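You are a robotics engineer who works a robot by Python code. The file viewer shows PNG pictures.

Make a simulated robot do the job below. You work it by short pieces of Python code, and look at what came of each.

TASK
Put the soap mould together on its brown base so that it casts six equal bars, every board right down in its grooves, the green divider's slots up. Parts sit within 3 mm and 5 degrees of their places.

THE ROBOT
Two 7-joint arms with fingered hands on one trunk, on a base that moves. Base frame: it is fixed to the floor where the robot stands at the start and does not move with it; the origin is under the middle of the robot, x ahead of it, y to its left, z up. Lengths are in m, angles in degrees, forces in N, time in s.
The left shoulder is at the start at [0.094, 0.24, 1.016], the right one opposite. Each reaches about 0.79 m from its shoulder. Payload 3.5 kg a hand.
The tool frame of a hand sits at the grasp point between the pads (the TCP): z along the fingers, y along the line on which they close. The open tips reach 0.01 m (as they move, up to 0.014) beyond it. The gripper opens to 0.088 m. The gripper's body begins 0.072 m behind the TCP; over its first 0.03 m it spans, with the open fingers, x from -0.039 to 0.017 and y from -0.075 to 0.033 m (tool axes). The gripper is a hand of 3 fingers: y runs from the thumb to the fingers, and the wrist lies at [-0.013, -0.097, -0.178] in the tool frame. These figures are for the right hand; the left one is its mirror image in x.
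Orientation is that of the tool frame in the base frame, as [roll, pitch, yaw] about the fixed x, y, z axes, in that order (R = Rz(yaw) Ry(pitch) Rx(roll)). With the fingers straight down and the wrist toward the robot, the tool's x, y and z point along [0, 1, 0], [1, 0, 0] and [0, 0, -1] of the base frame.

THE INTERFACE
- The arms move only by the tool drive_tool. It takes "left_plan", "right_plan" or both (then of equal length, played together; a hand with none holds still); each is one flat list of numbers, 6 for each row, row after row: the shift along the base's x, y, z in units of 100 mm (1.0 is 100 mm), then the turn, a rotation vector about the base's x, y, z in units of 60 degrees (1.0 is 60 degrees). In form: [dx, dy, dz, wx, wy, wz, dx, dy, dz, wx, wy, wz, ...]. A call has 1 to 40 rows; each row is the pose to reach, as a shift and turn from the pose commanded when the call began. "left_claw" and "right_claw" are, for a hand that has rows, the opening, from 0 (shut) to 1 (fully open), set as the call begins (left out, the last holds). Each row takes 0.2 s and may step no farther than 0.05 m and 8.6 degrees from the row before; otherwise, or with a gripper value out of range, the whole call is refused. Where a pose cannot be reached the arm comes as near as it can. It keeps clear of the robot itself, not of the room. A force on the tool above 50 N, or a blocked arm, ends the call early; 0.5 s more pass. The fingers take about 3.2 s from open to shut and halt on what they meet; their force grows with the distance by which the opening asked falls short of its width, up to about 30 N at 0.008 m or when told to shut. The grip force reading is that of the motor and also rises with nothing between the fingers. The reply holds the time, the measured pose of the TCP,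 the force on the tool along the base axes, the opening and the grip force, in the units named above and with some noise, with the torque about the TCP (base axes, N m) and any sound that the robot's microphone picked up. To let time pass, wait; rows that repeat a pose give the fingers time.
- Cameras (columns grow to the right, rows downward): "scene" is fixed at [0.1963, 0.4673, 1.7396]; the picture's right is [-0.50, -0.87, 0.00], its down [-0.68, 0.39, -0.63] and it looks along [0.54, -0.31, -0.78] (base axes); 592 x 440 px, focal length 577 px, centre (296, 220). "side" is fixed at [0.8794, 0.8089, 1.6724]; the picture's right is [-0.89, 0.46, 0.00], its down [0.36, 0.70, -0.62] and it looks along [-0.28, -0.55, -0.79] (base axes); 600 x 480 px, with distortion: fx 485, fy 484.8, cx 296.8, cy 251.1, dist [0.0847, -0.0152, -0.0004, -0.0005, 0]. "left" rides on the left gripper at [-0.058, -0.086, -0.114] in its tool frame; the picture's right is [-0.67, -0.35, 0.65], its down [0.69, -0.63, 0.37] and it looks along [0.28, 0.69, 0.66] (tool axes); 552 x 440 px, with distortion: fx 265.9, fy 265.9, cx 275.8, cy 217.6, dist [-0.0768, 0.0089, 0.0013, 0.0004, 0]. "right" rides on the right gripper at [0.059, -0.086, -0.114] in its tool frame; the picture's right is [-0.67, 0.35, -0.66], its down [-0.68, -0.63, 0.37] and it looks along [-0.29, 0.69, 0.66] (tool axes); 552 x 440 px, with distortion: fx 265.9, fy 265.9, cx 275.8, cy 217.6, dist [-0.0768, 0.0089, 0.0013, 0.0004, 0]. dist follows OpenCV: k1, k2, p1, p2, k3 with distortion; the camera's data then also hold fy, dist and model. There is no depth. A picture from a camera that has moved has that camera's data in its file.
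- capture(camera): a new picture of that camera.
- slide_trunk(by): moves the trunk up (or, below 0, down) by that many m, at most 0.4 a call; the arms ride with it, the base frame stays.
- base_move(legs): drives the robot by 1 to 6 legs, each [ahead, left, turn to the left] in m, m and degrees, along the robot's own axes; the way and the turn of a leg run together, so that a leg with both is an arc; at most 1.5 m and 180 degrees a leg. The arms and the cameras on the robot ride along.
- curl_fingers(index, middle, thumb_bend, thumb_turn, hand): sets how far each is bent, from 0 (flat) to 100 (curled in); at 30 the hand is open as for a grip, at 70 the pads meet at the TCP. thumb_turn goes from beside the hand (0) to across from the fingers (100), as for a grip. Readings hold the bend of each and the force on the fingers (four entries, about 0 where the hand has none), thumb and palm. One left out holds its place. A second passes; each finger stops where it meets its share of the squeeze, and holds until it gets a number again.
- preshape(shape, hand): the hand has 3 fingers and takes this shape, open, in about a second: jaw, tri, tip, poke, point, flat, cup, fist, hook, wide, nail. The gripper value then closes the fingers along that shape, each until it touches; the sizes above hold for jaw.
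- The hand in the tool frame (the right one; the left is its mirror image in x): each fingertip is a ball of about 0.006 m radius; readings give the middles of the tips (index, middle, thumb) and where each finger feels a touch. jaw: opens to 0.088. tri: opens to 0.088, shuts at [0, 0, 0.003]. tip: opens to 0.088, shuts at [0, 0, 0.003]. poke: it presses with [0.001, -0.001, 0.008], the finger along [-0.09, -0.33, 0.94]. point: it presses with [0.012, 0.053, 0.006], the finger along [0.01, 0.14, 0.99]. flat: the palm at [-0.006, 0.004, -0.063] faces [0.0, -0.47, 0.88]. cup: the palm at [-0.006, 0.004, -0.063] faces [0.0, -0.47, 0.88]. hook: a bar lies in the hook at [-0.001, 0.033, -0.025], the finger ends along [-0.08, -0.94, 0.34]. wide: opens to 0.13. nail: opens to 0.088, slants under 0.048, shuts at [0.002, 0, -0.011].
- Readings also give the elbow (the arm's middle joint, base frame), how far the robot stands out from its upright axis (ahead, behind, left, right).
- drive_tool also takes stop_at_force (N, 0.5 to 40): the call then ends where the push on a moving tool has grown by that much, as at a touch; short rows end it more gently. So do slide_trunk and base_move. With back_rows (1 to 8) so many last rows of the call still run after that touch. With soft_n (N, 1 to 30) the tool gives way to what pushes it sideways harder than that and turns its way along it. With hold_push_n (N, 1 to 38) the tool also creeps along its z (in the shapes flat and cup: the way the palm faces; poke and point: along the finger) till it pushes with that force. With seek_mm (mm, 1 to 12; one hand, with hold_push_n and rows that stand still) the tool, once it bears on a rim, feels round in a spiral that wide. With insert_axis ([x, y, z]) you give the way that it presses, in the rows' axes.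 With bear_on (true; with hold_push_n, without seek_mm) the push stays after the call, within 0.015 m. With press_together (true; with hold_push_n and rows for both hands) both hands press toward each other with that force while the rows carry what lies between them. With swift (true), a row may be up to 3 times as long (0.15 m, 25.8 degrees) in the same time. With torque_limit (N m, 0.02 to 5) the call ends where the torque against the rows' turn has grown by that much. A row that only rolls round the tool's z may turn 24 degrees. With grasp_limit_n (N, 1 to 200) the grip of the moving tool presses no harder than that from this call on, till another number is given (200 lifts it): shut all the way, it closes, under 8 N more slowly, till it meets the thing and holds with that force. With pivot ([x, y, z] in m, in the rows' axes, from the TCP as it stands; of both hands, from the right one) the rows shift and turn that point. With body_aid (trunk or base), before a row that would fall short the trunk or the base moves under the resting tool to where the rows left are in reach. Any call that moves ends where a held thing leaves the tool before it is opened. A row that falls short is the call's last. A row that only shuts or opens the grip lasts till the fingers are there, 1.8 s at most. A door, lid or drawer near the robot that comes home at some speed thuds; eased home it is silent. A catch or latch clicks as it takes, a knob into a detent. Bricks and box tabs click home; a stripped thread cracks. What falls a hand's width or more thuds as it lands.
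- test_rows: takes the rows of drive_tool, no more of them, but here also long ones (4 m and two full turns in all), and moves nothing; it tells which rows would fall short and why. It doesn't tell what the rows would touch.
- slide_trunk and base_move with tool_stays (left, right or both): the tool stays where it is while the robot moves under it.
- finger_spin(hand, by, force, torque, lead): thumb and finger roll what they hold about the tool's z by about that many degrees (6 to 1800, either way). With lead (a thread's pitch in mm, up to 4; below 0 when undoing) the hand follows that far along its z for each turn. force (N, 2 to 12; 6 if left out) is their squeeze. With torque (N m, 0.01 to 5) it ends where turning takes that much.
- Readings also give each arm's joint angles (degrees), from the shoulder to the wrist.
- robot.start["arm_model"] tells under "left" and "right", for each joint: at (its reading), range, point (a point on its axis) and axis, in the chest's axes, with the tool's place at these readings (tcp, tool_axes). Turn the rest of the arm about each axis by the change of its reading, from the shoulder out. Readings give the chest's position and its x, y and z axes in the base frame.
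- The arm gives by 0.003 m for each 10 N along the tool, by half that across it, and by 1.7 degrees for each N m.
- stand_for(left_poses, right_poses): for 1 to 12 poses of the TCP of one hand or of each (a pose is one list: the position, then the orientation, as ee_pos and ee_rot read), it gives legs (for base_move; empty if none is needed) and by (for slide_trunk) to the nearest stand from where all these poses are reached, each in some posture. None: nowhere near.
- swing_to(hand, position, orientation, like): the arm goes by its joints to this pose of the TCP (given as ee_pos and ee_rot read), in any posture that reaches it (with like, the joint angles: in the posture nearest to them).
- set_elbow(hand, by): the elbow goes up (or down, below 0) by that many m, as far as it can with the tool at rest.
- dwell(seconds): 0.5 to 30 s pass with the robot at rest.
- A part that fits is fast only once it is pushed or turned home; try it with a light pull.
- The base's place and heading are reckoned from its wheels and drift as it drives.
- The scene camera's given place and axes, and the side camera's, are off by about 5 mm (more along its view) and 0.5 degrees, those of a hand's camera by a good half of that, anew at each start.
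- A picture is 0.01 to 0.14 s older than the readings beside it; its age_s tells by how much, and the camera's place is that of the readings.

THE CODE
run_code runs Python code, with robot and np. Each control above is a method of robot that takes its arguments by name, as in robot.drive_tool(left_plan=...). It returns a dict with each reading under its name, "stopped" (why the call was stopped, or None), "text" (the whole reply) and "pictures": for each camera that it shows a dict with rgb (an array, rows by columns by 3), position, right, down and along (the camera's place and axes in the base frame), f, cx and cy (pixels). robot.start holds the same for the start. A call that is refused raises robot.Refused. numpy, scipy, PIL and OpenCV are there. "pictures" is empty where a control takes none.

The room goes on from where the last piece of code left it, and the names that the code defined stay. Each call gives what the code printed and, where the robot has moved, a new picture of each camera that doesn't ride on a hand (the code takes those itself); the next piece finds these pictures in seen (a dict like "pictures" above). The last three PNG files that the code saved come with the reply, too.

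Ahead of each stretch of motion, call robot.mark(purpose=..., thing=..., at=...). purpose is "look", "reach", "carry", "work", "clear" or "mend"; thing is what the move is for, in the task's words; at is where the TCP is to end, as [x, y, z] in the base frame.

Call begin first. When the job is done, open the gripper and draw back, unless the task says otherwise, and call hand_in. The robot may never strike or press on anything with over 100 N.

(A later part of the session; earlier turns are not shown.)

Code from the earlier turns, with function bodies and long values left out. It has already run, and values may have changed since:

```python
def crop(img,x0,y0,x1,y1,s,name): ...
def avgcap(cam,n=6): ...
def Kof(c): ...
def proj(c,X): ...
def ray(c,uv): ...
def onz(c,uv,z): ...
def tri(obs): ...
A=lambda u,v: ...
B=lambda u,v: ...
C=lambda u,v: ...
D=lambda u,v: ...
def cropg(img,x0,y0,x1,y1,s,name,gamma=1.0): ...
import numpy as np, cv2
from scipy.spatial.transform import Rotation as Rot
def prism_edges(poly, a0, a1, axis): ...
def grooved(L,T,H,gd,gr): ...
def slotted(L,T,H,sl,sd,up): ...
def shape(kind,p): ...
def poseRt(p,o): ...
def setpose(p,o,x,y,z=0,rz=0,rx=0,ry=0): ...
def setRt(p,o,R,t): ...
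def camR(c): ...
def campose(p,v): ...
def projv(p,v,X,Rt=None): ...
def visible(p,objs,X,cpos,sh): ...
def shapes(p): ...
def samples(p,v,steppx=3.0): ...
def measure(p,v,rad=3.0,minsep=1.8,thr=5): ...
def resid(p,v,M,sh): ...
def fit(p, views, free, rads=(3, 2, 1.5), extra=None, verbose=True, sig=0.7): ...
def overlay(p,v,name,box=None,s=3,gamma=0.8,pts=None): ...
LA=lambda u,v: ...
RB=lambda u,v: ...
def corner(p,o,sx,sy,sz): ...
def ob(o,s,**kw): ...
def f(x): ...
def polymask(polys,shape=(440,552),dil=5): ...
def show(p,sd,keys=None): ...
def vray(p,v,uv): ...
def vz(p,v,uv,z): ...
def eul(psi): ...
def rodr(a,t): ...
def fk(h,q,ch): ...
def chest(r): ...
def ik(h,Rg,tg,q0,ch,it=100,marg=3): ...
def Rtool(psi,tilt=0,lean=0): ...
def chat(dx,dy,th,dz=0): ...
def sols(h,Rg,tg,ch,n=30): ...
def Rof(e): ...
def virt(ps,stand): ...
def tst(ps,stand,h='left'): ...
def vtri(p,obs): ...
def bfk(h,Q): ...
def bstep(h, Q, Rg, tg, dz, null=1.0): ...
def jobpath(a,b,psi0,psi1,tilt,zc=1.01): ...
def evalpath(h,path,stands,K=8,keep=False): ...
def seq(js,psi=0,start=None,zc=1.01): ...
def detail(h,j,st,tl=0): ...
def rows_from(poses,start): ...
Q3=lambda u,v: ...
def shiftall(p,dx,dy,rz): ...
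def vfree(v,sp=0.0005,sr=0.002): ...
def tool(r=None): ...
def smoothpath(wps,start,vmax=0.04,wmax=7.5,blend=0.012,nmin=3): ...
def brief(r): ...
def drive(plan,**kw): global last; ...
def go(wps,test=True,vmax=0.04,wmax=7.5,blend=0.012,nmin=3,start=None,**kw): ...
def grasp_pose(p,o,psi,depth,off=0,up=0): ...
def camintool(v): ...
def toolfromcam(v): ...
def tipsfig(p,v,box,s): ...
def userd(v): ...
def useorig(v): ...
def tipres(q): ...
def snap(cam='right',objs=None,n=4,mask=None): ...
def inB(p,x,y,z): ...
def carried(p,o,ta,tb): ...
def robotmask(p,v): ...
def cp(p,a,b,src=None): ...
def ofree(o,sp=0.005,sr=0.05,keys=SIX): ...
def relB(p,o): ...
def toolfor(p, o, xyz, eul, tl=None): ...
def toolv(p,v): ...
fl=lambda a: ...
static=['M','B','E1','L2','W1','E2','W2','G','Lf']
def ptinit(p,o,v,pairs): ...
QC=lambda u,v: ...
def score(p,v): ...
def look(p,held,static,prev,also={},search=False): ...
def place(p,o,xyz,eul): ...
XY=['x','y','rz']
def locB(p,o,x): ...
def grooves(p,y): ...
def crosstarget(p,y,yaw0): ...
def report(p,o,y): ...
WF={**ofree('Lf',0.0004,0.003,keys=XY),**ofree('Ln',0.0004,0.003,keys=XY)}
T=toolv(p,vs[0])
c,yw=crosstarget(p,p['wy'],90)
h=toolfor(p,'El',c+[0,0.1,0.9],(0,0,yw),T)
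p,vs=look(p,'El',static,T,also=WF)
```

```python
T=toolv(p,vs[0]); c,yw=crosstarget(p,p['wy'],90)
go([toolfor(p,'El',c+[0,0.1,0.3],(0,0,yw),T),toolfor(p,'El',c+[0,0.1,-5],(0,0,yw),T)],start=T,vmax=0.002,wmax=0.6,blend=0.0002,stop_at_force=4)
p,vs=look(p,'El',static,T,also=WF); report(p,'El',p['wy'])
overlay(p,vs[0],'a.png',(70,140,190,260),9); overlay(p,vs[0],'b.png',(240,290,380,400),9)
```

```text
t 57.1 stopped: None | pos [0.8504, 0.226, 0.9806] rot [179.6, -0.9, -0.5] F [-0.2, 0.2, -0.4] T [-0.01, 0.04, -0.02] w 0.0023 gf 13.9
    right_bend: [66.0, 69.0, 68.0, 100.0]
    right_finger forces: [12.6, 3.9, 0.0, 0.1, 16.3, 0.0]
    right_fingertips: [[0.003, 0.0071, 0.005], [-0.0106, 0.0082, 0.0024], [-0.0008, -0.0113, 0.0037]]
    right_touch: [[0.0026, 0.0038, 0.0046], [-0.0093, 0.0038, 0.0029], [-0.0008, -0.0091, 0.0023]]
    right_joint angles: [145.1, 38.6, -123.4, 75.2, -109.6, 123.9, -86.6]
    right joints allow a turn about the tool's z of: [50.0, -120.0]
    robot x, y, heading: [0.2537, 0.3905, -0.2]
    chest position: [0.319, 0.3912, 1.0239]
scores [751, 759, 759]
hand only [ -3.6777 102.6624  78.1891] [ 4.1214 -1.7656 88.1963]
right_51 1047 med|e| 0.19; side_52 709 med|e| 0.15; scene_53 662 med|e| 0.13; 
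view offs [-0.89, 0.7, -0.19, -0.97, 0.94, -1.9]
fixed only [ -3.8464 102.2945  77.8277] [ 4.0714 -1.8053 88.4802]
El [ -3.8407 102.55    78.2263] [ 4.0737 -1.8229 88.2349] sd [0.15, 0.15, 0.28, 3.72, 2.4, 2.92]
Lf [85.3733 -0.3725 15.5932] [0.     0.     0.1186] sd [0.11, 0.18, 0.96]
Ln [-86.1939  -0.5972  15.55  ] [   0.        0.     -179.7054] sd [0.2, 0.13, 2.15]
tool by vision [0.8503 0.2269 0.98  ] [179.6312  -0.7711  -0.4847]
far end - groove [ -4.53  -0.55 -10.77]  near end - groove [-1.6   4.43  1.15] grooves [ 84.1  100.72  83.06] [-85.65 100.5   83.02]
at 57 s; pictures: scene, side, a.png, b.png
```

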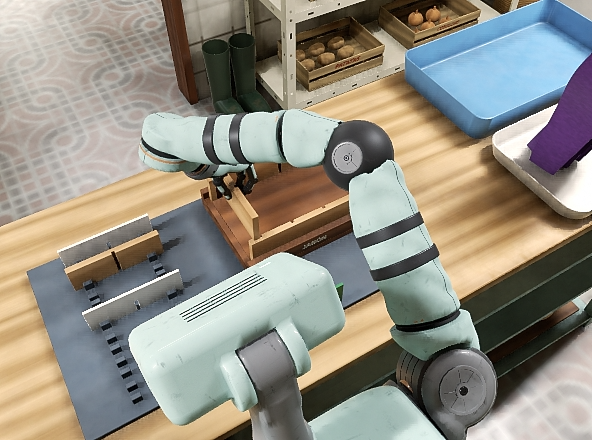

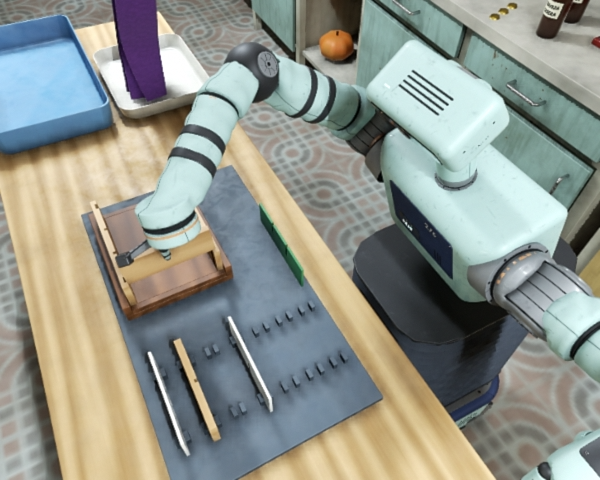

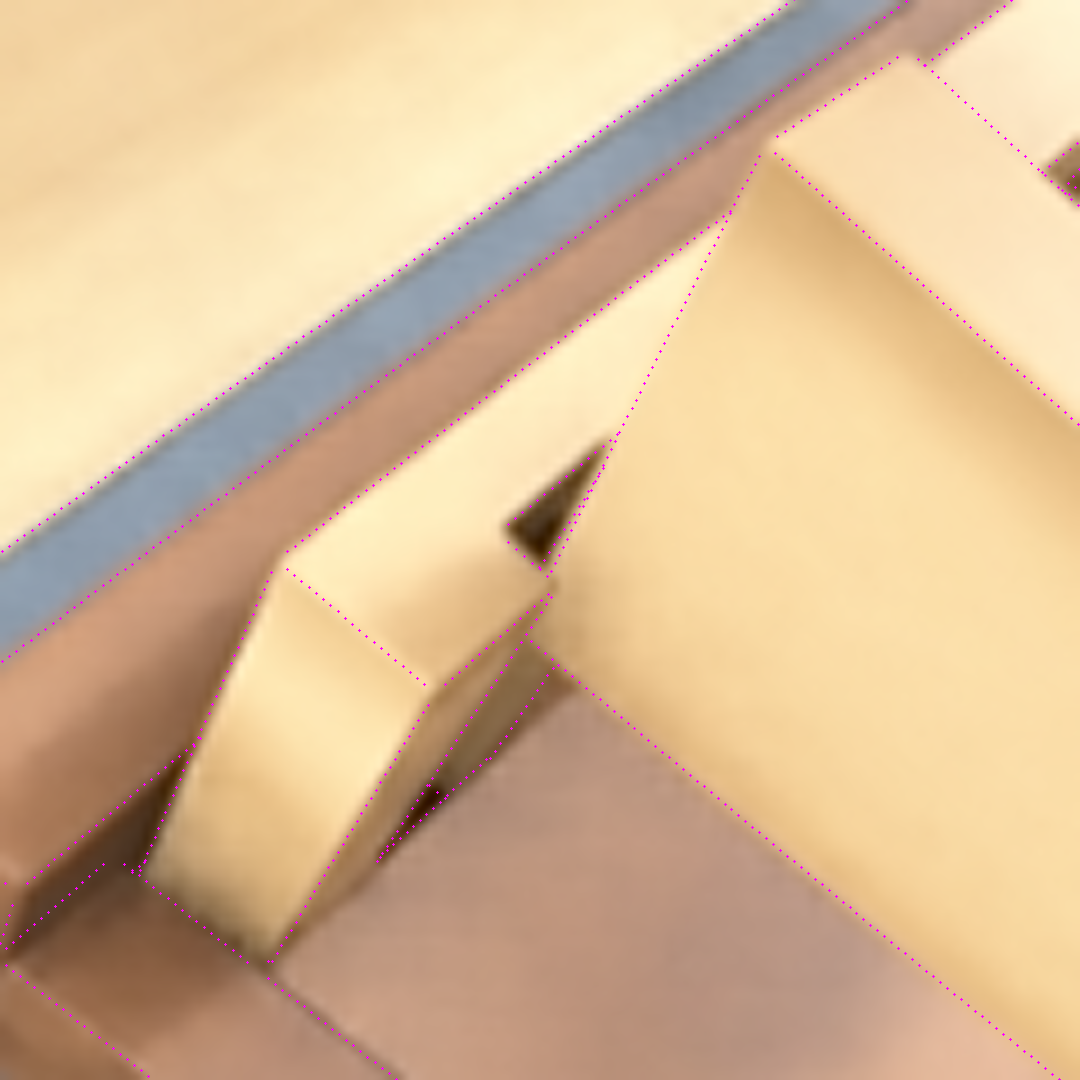

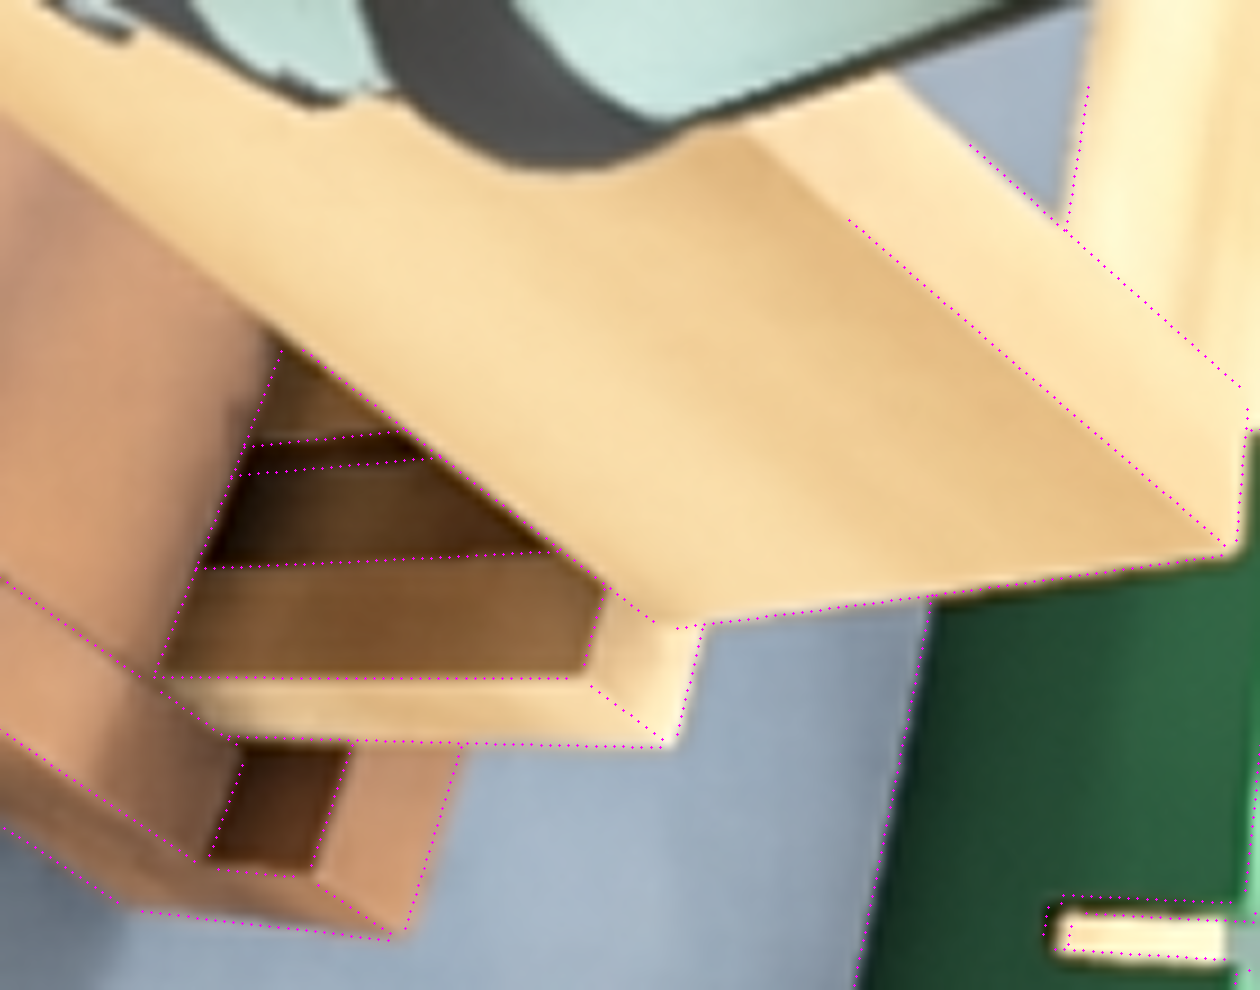

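```python
T=toolv(p,vs[0]); c,yw=crosstarget(p,p['wy'],90)
robot.mark(purpose='work',thing='first end board',at=fl([T[1][0],T[1][1],0.929]))
h=toolfor(p,'El',(-1.0,c[1],78.0),(3.9,0,yw),T); print('aim',h[1],Rot.from_matrix(h[0]).as_euler('xyz',degrees=True))
go([h],start=T,vmax=0.002,wmax=1.5,nmin=2,stop_at_force=5)
p,vs=look(p,'El',static,T,also=WF); report(p,'El',p['wy'])
overlay(p,vs[0],'a.png',(70,140,190,260),9); overlay(p,vs[0],'b.png',(240,290,380,400),9)
```

```text
aim [0.8532 0.2264 0.9798] [177.8051  -0.9103   1.378 ]
t 58.4 stopped: None | pos [0.8527, 0.2263, 0.9799] rot [177.8, -1.2, 1.8] F [0.6, -0.2, -0.5] T [-0.01, -0.01, -0.03] w 0.0021 gf 14.2
    right_bend: [65.0, 68.0, 68.0, 100.0]
    right_finger forces: [10.5, 3.7, 0.0, 0.0, 14.4, 0.1]
    right_fingertips: [[0.0047, 0.0087, 0.0053], [-0.0106, 0.0082, 0.0024], [-0.0019, -0.0113, 0.0027]]
    right_touch: [[0.0048, 0.0032, 0.0055], [-0.0105, 0.0044, 0.0033], [-0.002, -0.0079, 0.0024]]
    right_joint angles: [145.4, 37.8, -124.1, 75.4, -110.7, 123.0, -87.5]
    right joints allow a turn about the tool's z of: [50.0, -120.0]
    robot x, y, heading: [0.2537, 0.3905, -0.2]
    chest position: [0.3188, 0.3912, 1.0239]
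scores [710, 709, 710]
hand only [-1.4408 99.7093 78.6657] [ 2.5239  0.4572 90.9266]
right_54 1025 med|e| 0.20; side_55 710 med|e| 0.14; scene_56 654 med|e| 0.13; 
view offs [0.27, -0.82, -0.4, -1.17, -0.83, 0.8]
fixed only [-1.5554 99.2493 77.6208] [ 3.1907  0.5768 91.0001]
El [-0.959  99.7109 78.4455] [ 2.6463  0.5088 90.9343] sd [0.15, 0.16, 0.29, 3.63, 2.5, 2.85]
Lf [85.7625  0.0661 15.5932] [ 0.      0.     -0.0095] sd [0.11, 0.18, 1.0]
Ln [-86.142   -0.6263  15.55  ] [   0.        0.     -179.7212] sd [0.2, 0.13, 2.14]
tool by vision [0.8532 0.2262 0.9805] [177.8657  -1.2405   1.7441]
far end - groove [-2.12 -0.12 -8.48]  near end - groove [ 1.06 -2.09 -0.71] grooves [ 84.72 101.16  83.06] [-85.57 100.47  83.02]
at 59 s; pictures: scene, side, a.png, b.png
```

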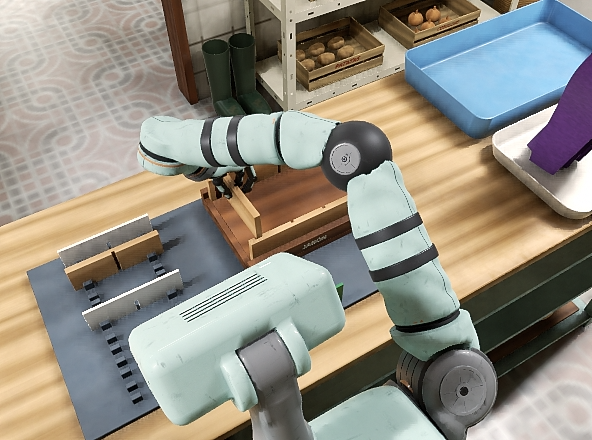

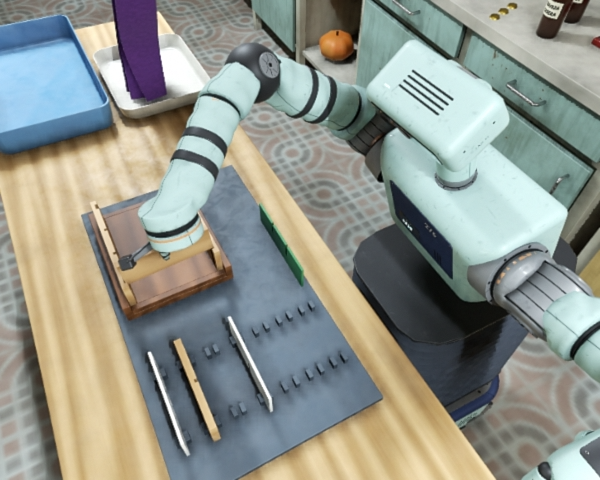

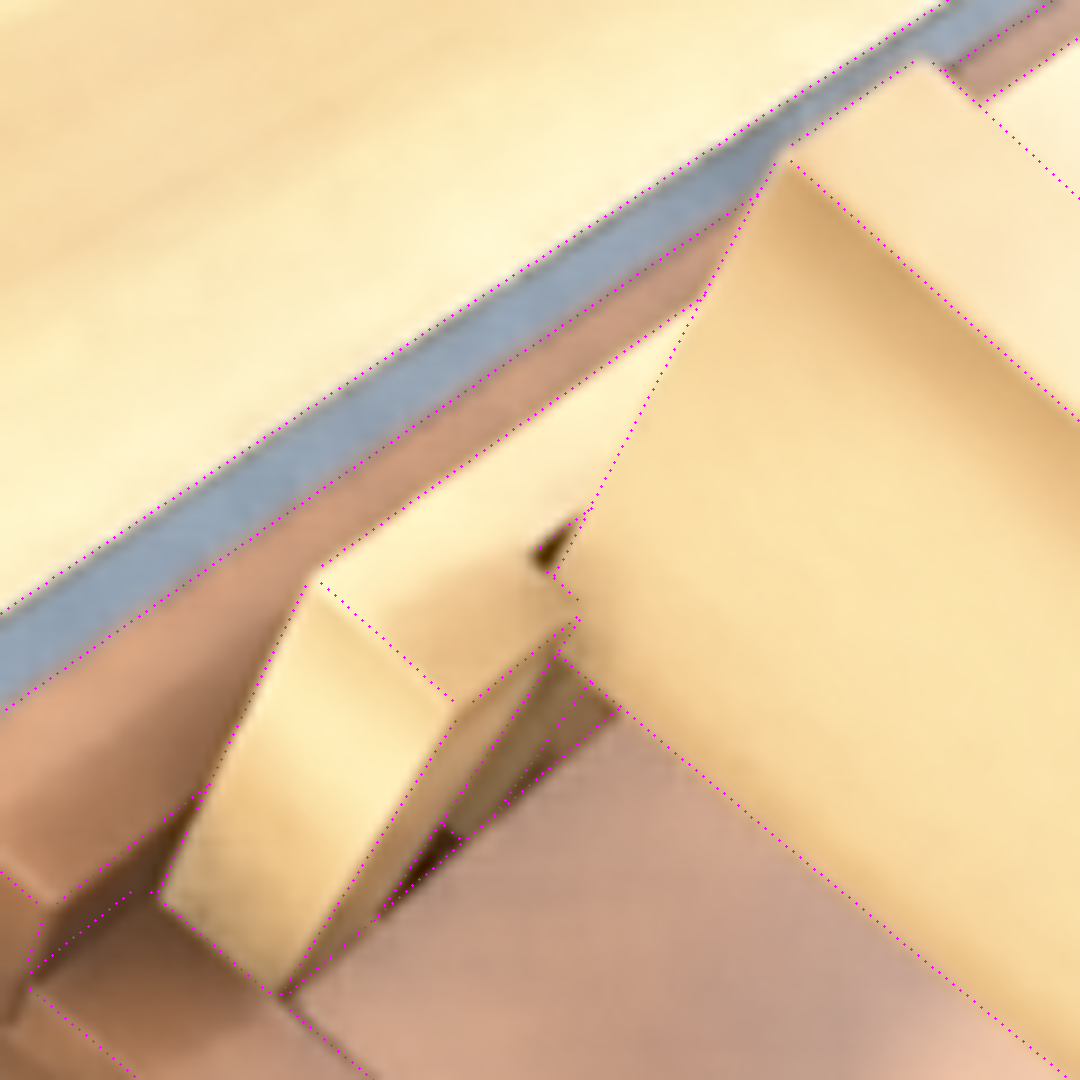

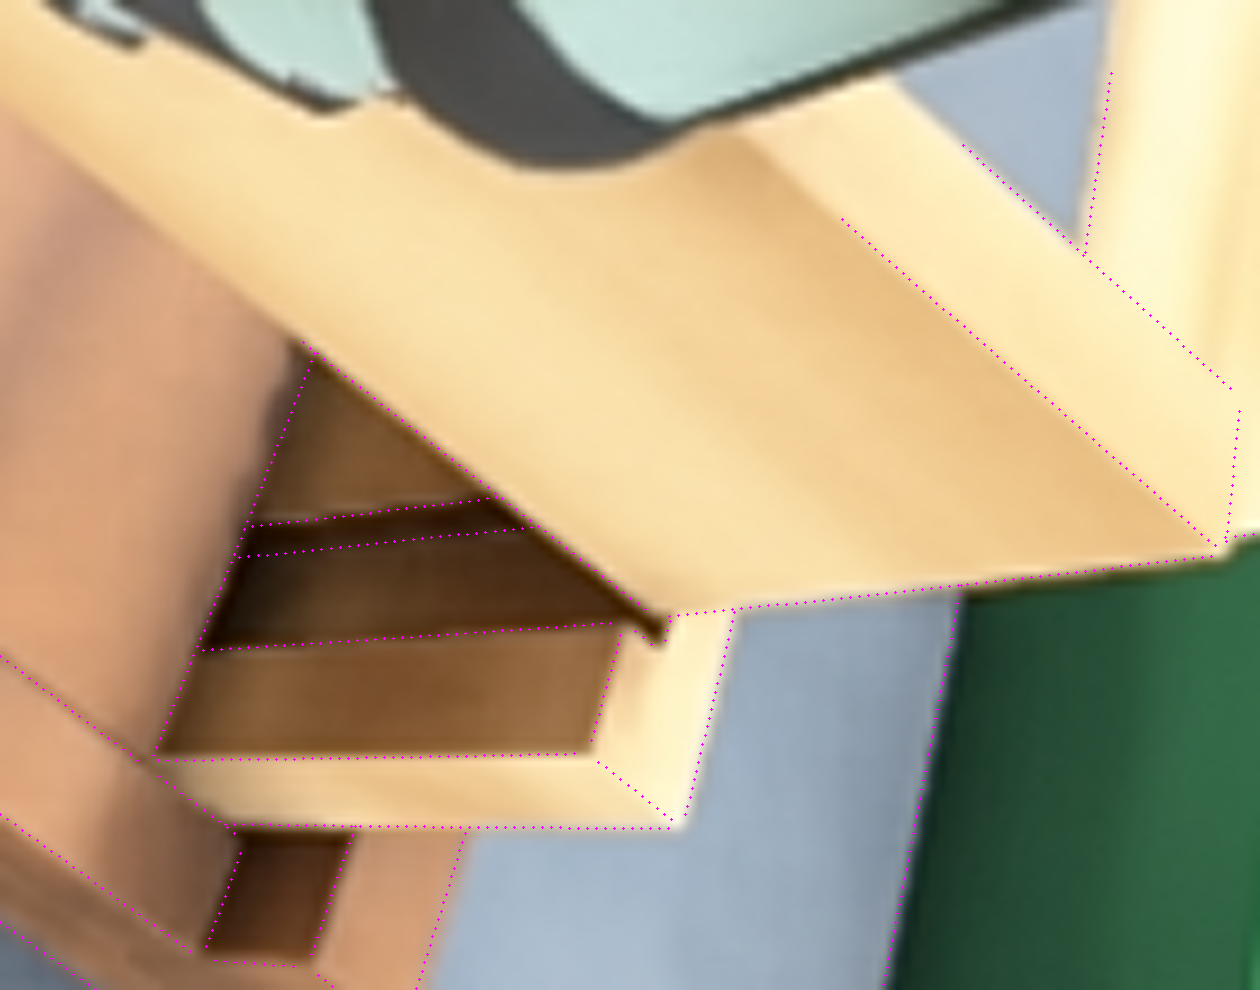

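```python
T=toolv(p,vs[0]); c,yw=crosstarget(p,p['wy'],90)
h=toolfor(p,'El',(-0.3,c[1]+0.3,76.8),(1.2,0,yw-0.2),T); print('aim',h[1],Rot.from_matrix(h[0]).as_euler('xyz',degrees=True))
go([h],start=T,vmax=0.001,wmax=0.7,nmin=4,stop_at_force=5)
p,vs=look(p,'El',static,T,also=WF); report(p,'El',p['wy'])
overlay(p,vs[0],'a.png',(70,140,190,260),9); overlay(p,vs[0],'b.png',(240,290,380,400),9)
```

```text
aim [0.8528 0.2272 0.979 ] [178.3596  -2.692    0.8309]
t 59.7 stopped: None | pos [0.8521, 0.2263, 0.9785] rot [178.0, -2.4, 1.0] F [-0.4, -1.2, -0.5] T [-0.04, 0.01, -0.1] w 0.0013 gf 14.1
    right_bend: [65.0, 69.0, 69.0, 100.0]
    right_finger forces: [13.2, 3.2, 0.0, 0.0, 15.4, 0.0]
    right_fingertips: [[0.0086, 0.0069, 0.0045], [-0.0106, 0.0082, 0.0024], [0.0012, -0.012, 0.0027]]
    right_touch: [[0.0091, 0.0041, 0.0052], [-0.0106, 0.0037, 0.0033], [0.0012, -0.0085, 0.0027]]
    right_joint angles: [145.3, 38.2, -123.4, 76.5, -110.9, 122.6, -85.0]
    right joints allow a turn about the tool's z of: [60.0, -120.0]
    robot x, y, heading: [0.2537, 0.3905, -0.2]
    chest position: [0.3187, 0.3909, 1.0239]
scores [656, 656, 665]
hand only [  2.2626 100.3625  75.9097] [ 1.301   2.874  90.2498]
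right_57 988 med|e| 0.20; side_58 717 med|e| 0.15; scene_59 657 med|e| 0.13; 
view offs [-0.43, 0.74, -0.91, 0.48, -1.64, -0.81]
fixed only [ 2.9192 99.8858 75.04  ] [ 1.2006  2.9531 90.6377]
El [  2.1137 100.317   75.9202] [ 1.2029  2.8314 90.2655] sd [0.15, 0.17, 0.3, 4.0, 2.52, 2.95]
Lf [87.4977 -0.1893 15.5932] [0.     0.     0.0981] sd [0.12, 0.18, 1.13]
Ln [-86.0745  -0.5536  15.55  ] [   0.        0.     -179.6989] sd [0.21, 0.13, 2.14]
tool by vision [0.8523 0.2276 0.9784] [178.0556  -2.4337   1.0841]
far end - groove [-0.51 -0.28 -8.89]  near end - groove [ 4.02 -0.53 -5.34] grooves [ 86.26 100.9   83.06] [-85.54 100.54  83.02]
at 60 s; pictures: scene, side, a.png, b.png
```

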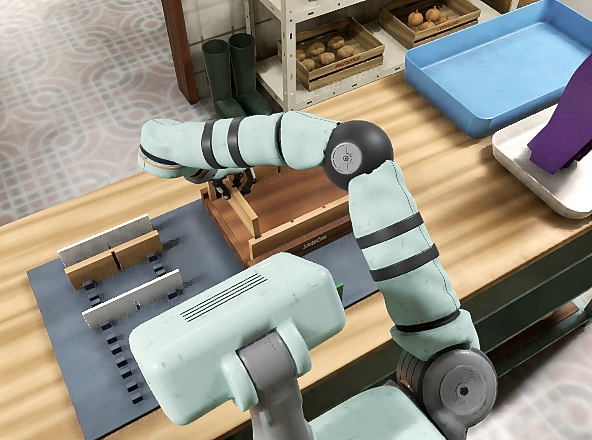

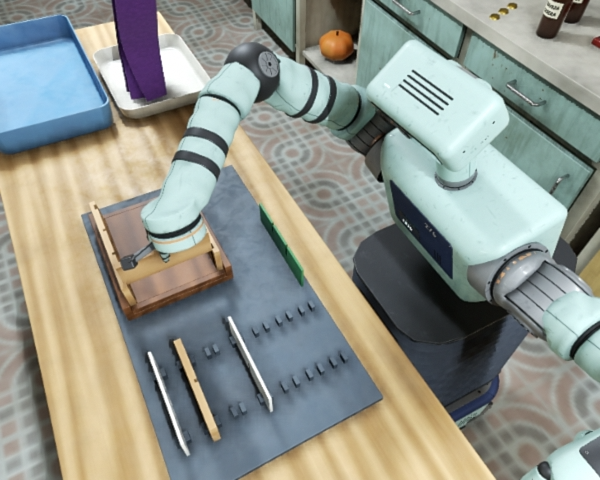

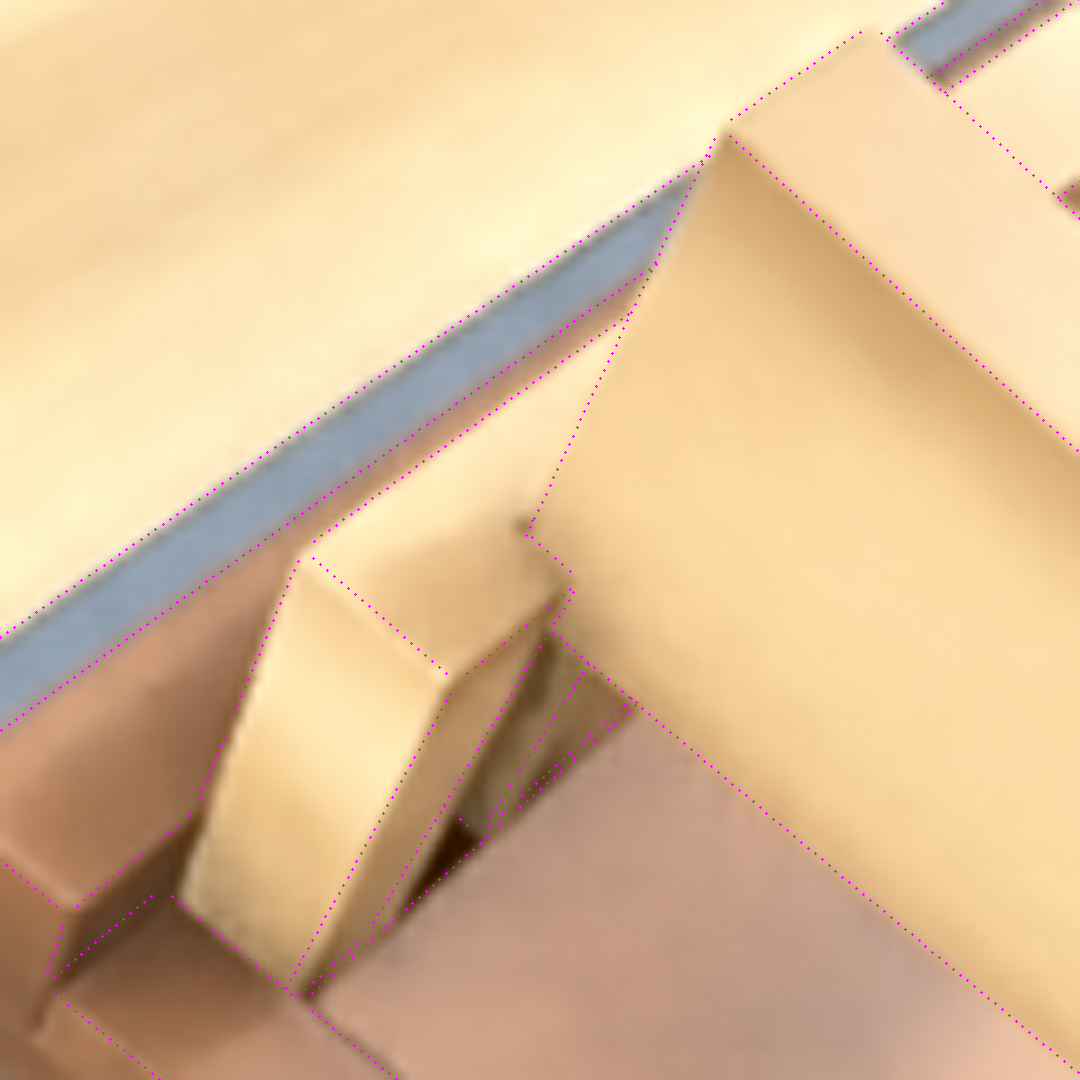

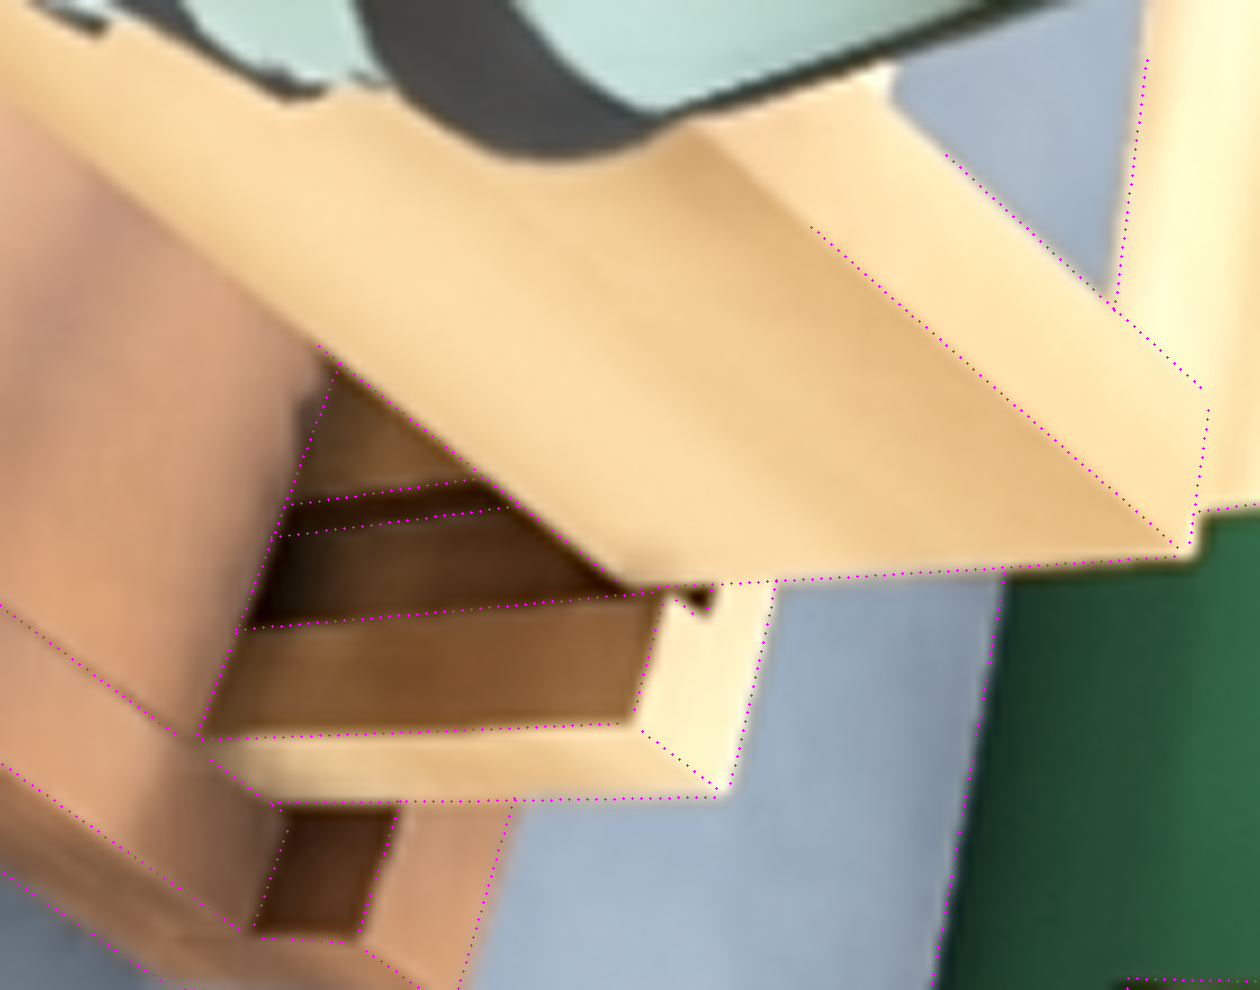

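```python
T=toolv(p,vs[0])
place(p,'Lf',(85.8,-0.1,15.6),(0,0,0.08))
h=toolfor(p,'El',(-0.6,100.75,27.0),(0,0,90.2),T); print('aim',h[1],Rot.from_matrix(h[0]).as_euler('xyz',degrees=True))
go([toolfor(p,'El',(-0.6,100.75,72),(0,0,90.2),T),h],start=T,vmax=0.005,wmax=1.5,blend=0.002,stop_at_force=8)
p,vs=look(p,'El',static,T,also=WF); report(p,'El',p['wy'])
overlay(p,vs[0],'a.png',(20,60,440,440),3)
```

```text
aim [0.8488 0.226  0.9294] [-179.1209   -3.6638    0.8981]
t 62.3 stopped: stopped in row 10 (right hand): the force on the tool changed by as much as was asked; the commanded pose now lies on the row's line, as far along as the tool got | pos [0.8485, 0.2252, 0.9496] rot [-179.0, -3.7, 0.8] F [1.2, 0.7, -0.5] T [-0.01, 0.0, -0.03] w 0.0019 gf 13.9
    right_bend: [67.0, 69.0, 69.0, 100.0]
    right_finger forces: [11.5, 3.2, 0.1, 0.0, 14.7, 0.1]
    right_fingertips: [[0.0065, 0.0072, 0.005], [-0.0092, 0.0082, 0.0028], [-0.0002, -0.0121, 0.0037]]
    right_touch: [[0.0065, 0.0038, 0.0038], [-0.0094, 0.004, 0.0029], [0.0, -0.008, 0.0025]]
    right_joint angles: [141.1, 42.1, -119.0, 82.0, -112.6, 118.8, -77.1]
    right joints allow a turn about the tool's z of: [220.0, -120.0]
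    robot x, y, heading: [0.2537, 0.3905, -0.2]
    chest position: [0.3184, 0.3912, 1.0239]
    stopped in row 10 (right hand): the force on the tool changed by as much as was asked; the commanded pose now lies on the row's line, as far along as the tool got
scores [392, 397, 439]
hand only [  4.8141 101.4079  47.2536] [ 7.0912 -4.8705 81.2832]
right_60 804 med|e| 0.25; side_61 716 med|e| 0.16; scene_62 608 med|e| 0.13; 
view offs [-0.92, -0.25, 0.55, -2.24, 0.64, -0.22]
fixed only [ 5.6633 99.615  44.5301] [-2.6126 -3.2753 85.9693]
El [  4.4342 101.3206  46.7944] [ 1.9318 -4.6346 84.1936] sd [0.42, 0.21, 0.47, 12.56, 4.88, 7.9]
Lf [86.6841  0.4264 15.6   ] [ 0.      0.     -0.0307] sd [0.22, 0.17, 1.98]
Ln [-87.5572  -0.9423  15.55  ] [   0.        0.     -179.5907] sd [0.2, 0.14, 2.15]
tool by vision [0.8489 0.2252 0.9487] [-178.9304   -3.6218    0.7121]
far end - groove [  1.96  -8.43 -39.08]  near end - groove [  8.45   9.4  -33.41] grooves [ 85.68 101.52  83.07] [-87.22 100.16  83.02]
at 62 s; pictures: scene, side, a.png
```

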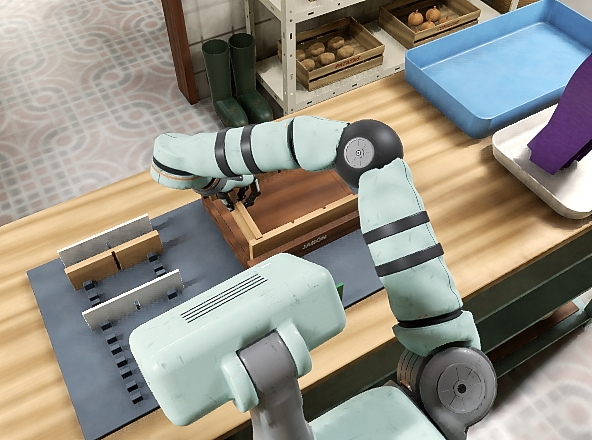

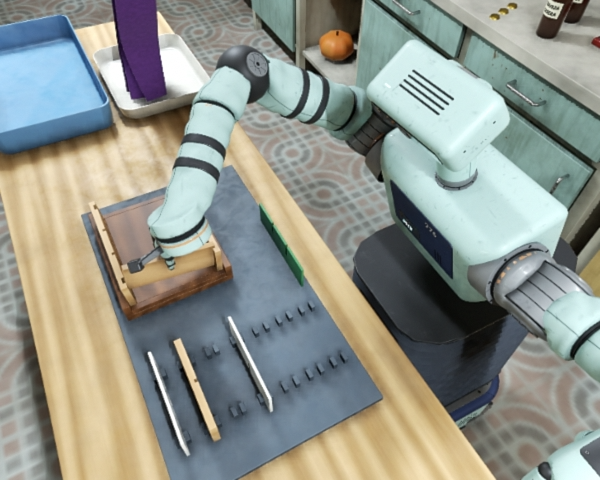

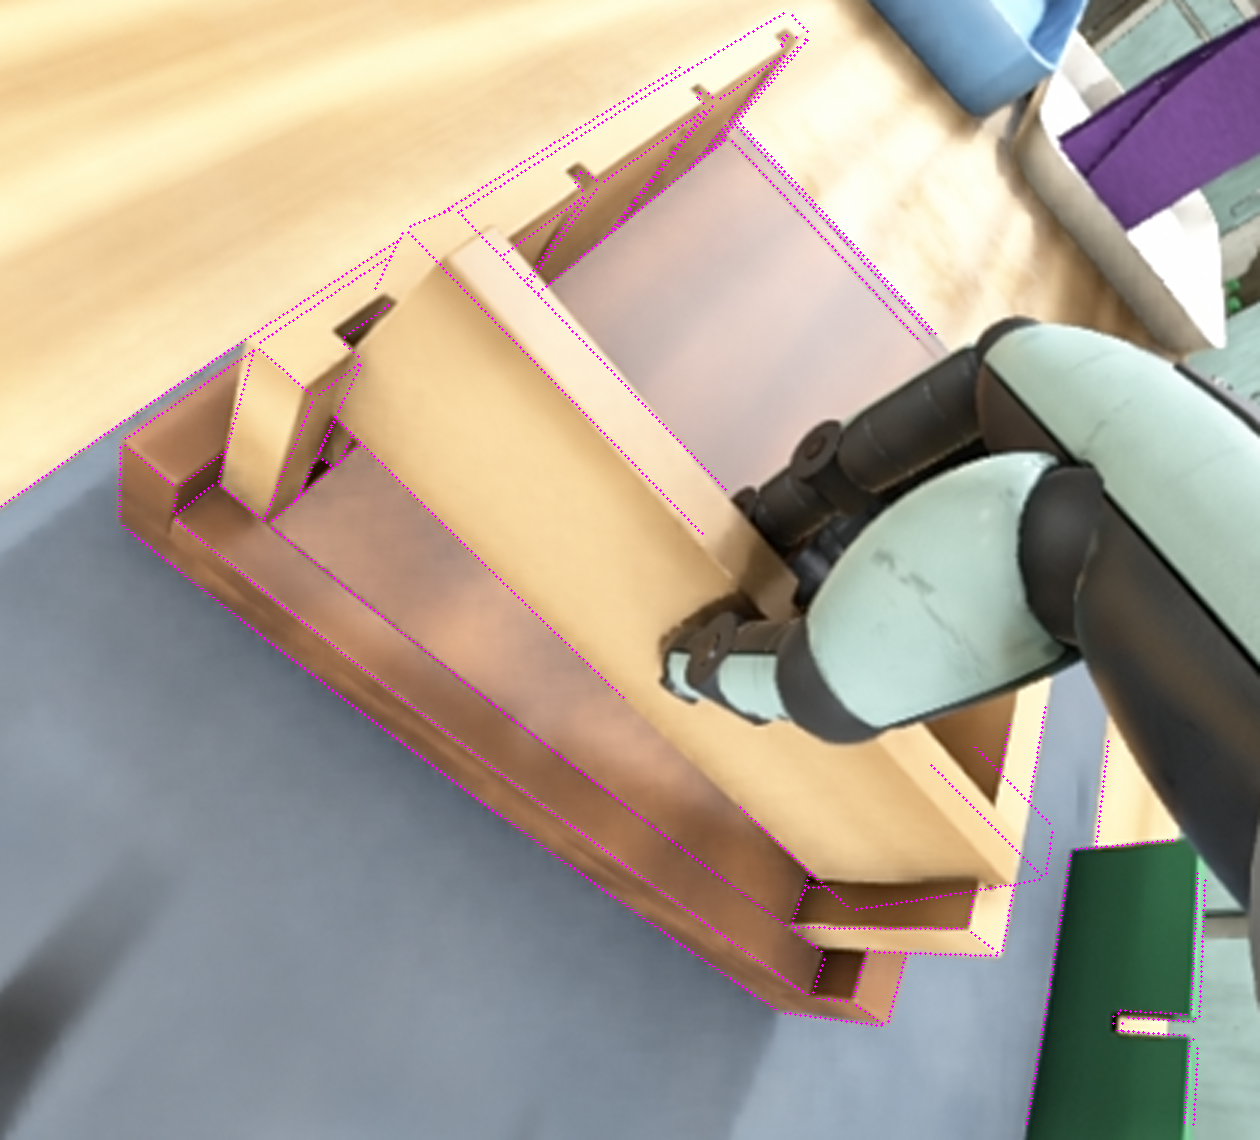

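```python
def multistart(p,o,vs,inits):
    c_=[]
    for xyz,e in inits:
        q=dict(p); place(q,o,xyz,e); q,_=fit(q,vs[:1],ofree(o,0.002,0.03),rads=(6,4,2,1.5),verbose=False); c_.append((score(q,vs[0]),q)); print(round(c_[-1][0]),*relB(q,o))
    return max(c_,key=lambda c:c[0])[1]
q=multistart(p,'El',vs,[((-0.6-0.7*r_,100.7,46.5),(r_,0,90.2)) for r_ in (-3,-5,-7,-9)])
WF6={**ofree('Lf',0.001,0.02),**ofree('Ln',0.001,0.02)}
p,sd=fit(q,vs,{**vfree(vs[0],.0015,.004),**ofree('El'),**WF6},rads=(2.5,2,1.5))
for o in ('El','Lf','Ln'): print(o,*relB(p,o))
report(p,'El',p['wy'])
overlay(p,vs[0],'a.png',(20,60,440,440),3); overlay(p,vs[1],'b.png',(60,160,250,330),6); overlay(p,vs[2],'c.png',(180,120,400,300),5)
```

```text
572 [  4.4579 100.8216  46.0427] [-9.0354 -1.436  90.0373]
570 [  4.5217 100.8011  46.0198] [-9.1122 -1.4276 90.0967]
570 [  4.5144 100.8268  46.0677] [-9.1177 -1.4125 90.1005]
570 [  4.5316 100.8301  46.0773] [-9.1424 -1.4037 90.1133]
right_60 970 med|e| 0.15; side_61 734 med|e| 0.15; scene_62 613 med|e| 0.11; 
El [  4.2684 100.9012  46.4589] [-9.3774 -1.4206 90.2499]
Lf [85.6723  0.0655 15.8347] [-0.1253  2.4661 -0.0271]
Ln [-86.6111  -0.7076  16.3458] [  0.0839   1.6965 179.9734]
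far end - groove [ -0.75  -0.38 -22.98]  near end - groove [  9.23   0.39 -50.83] grooves [ 87.55 101.31  83.06] [-87.49 100.49  83.67]
at 62 s; pictures: a.png, b.png, c.png
```

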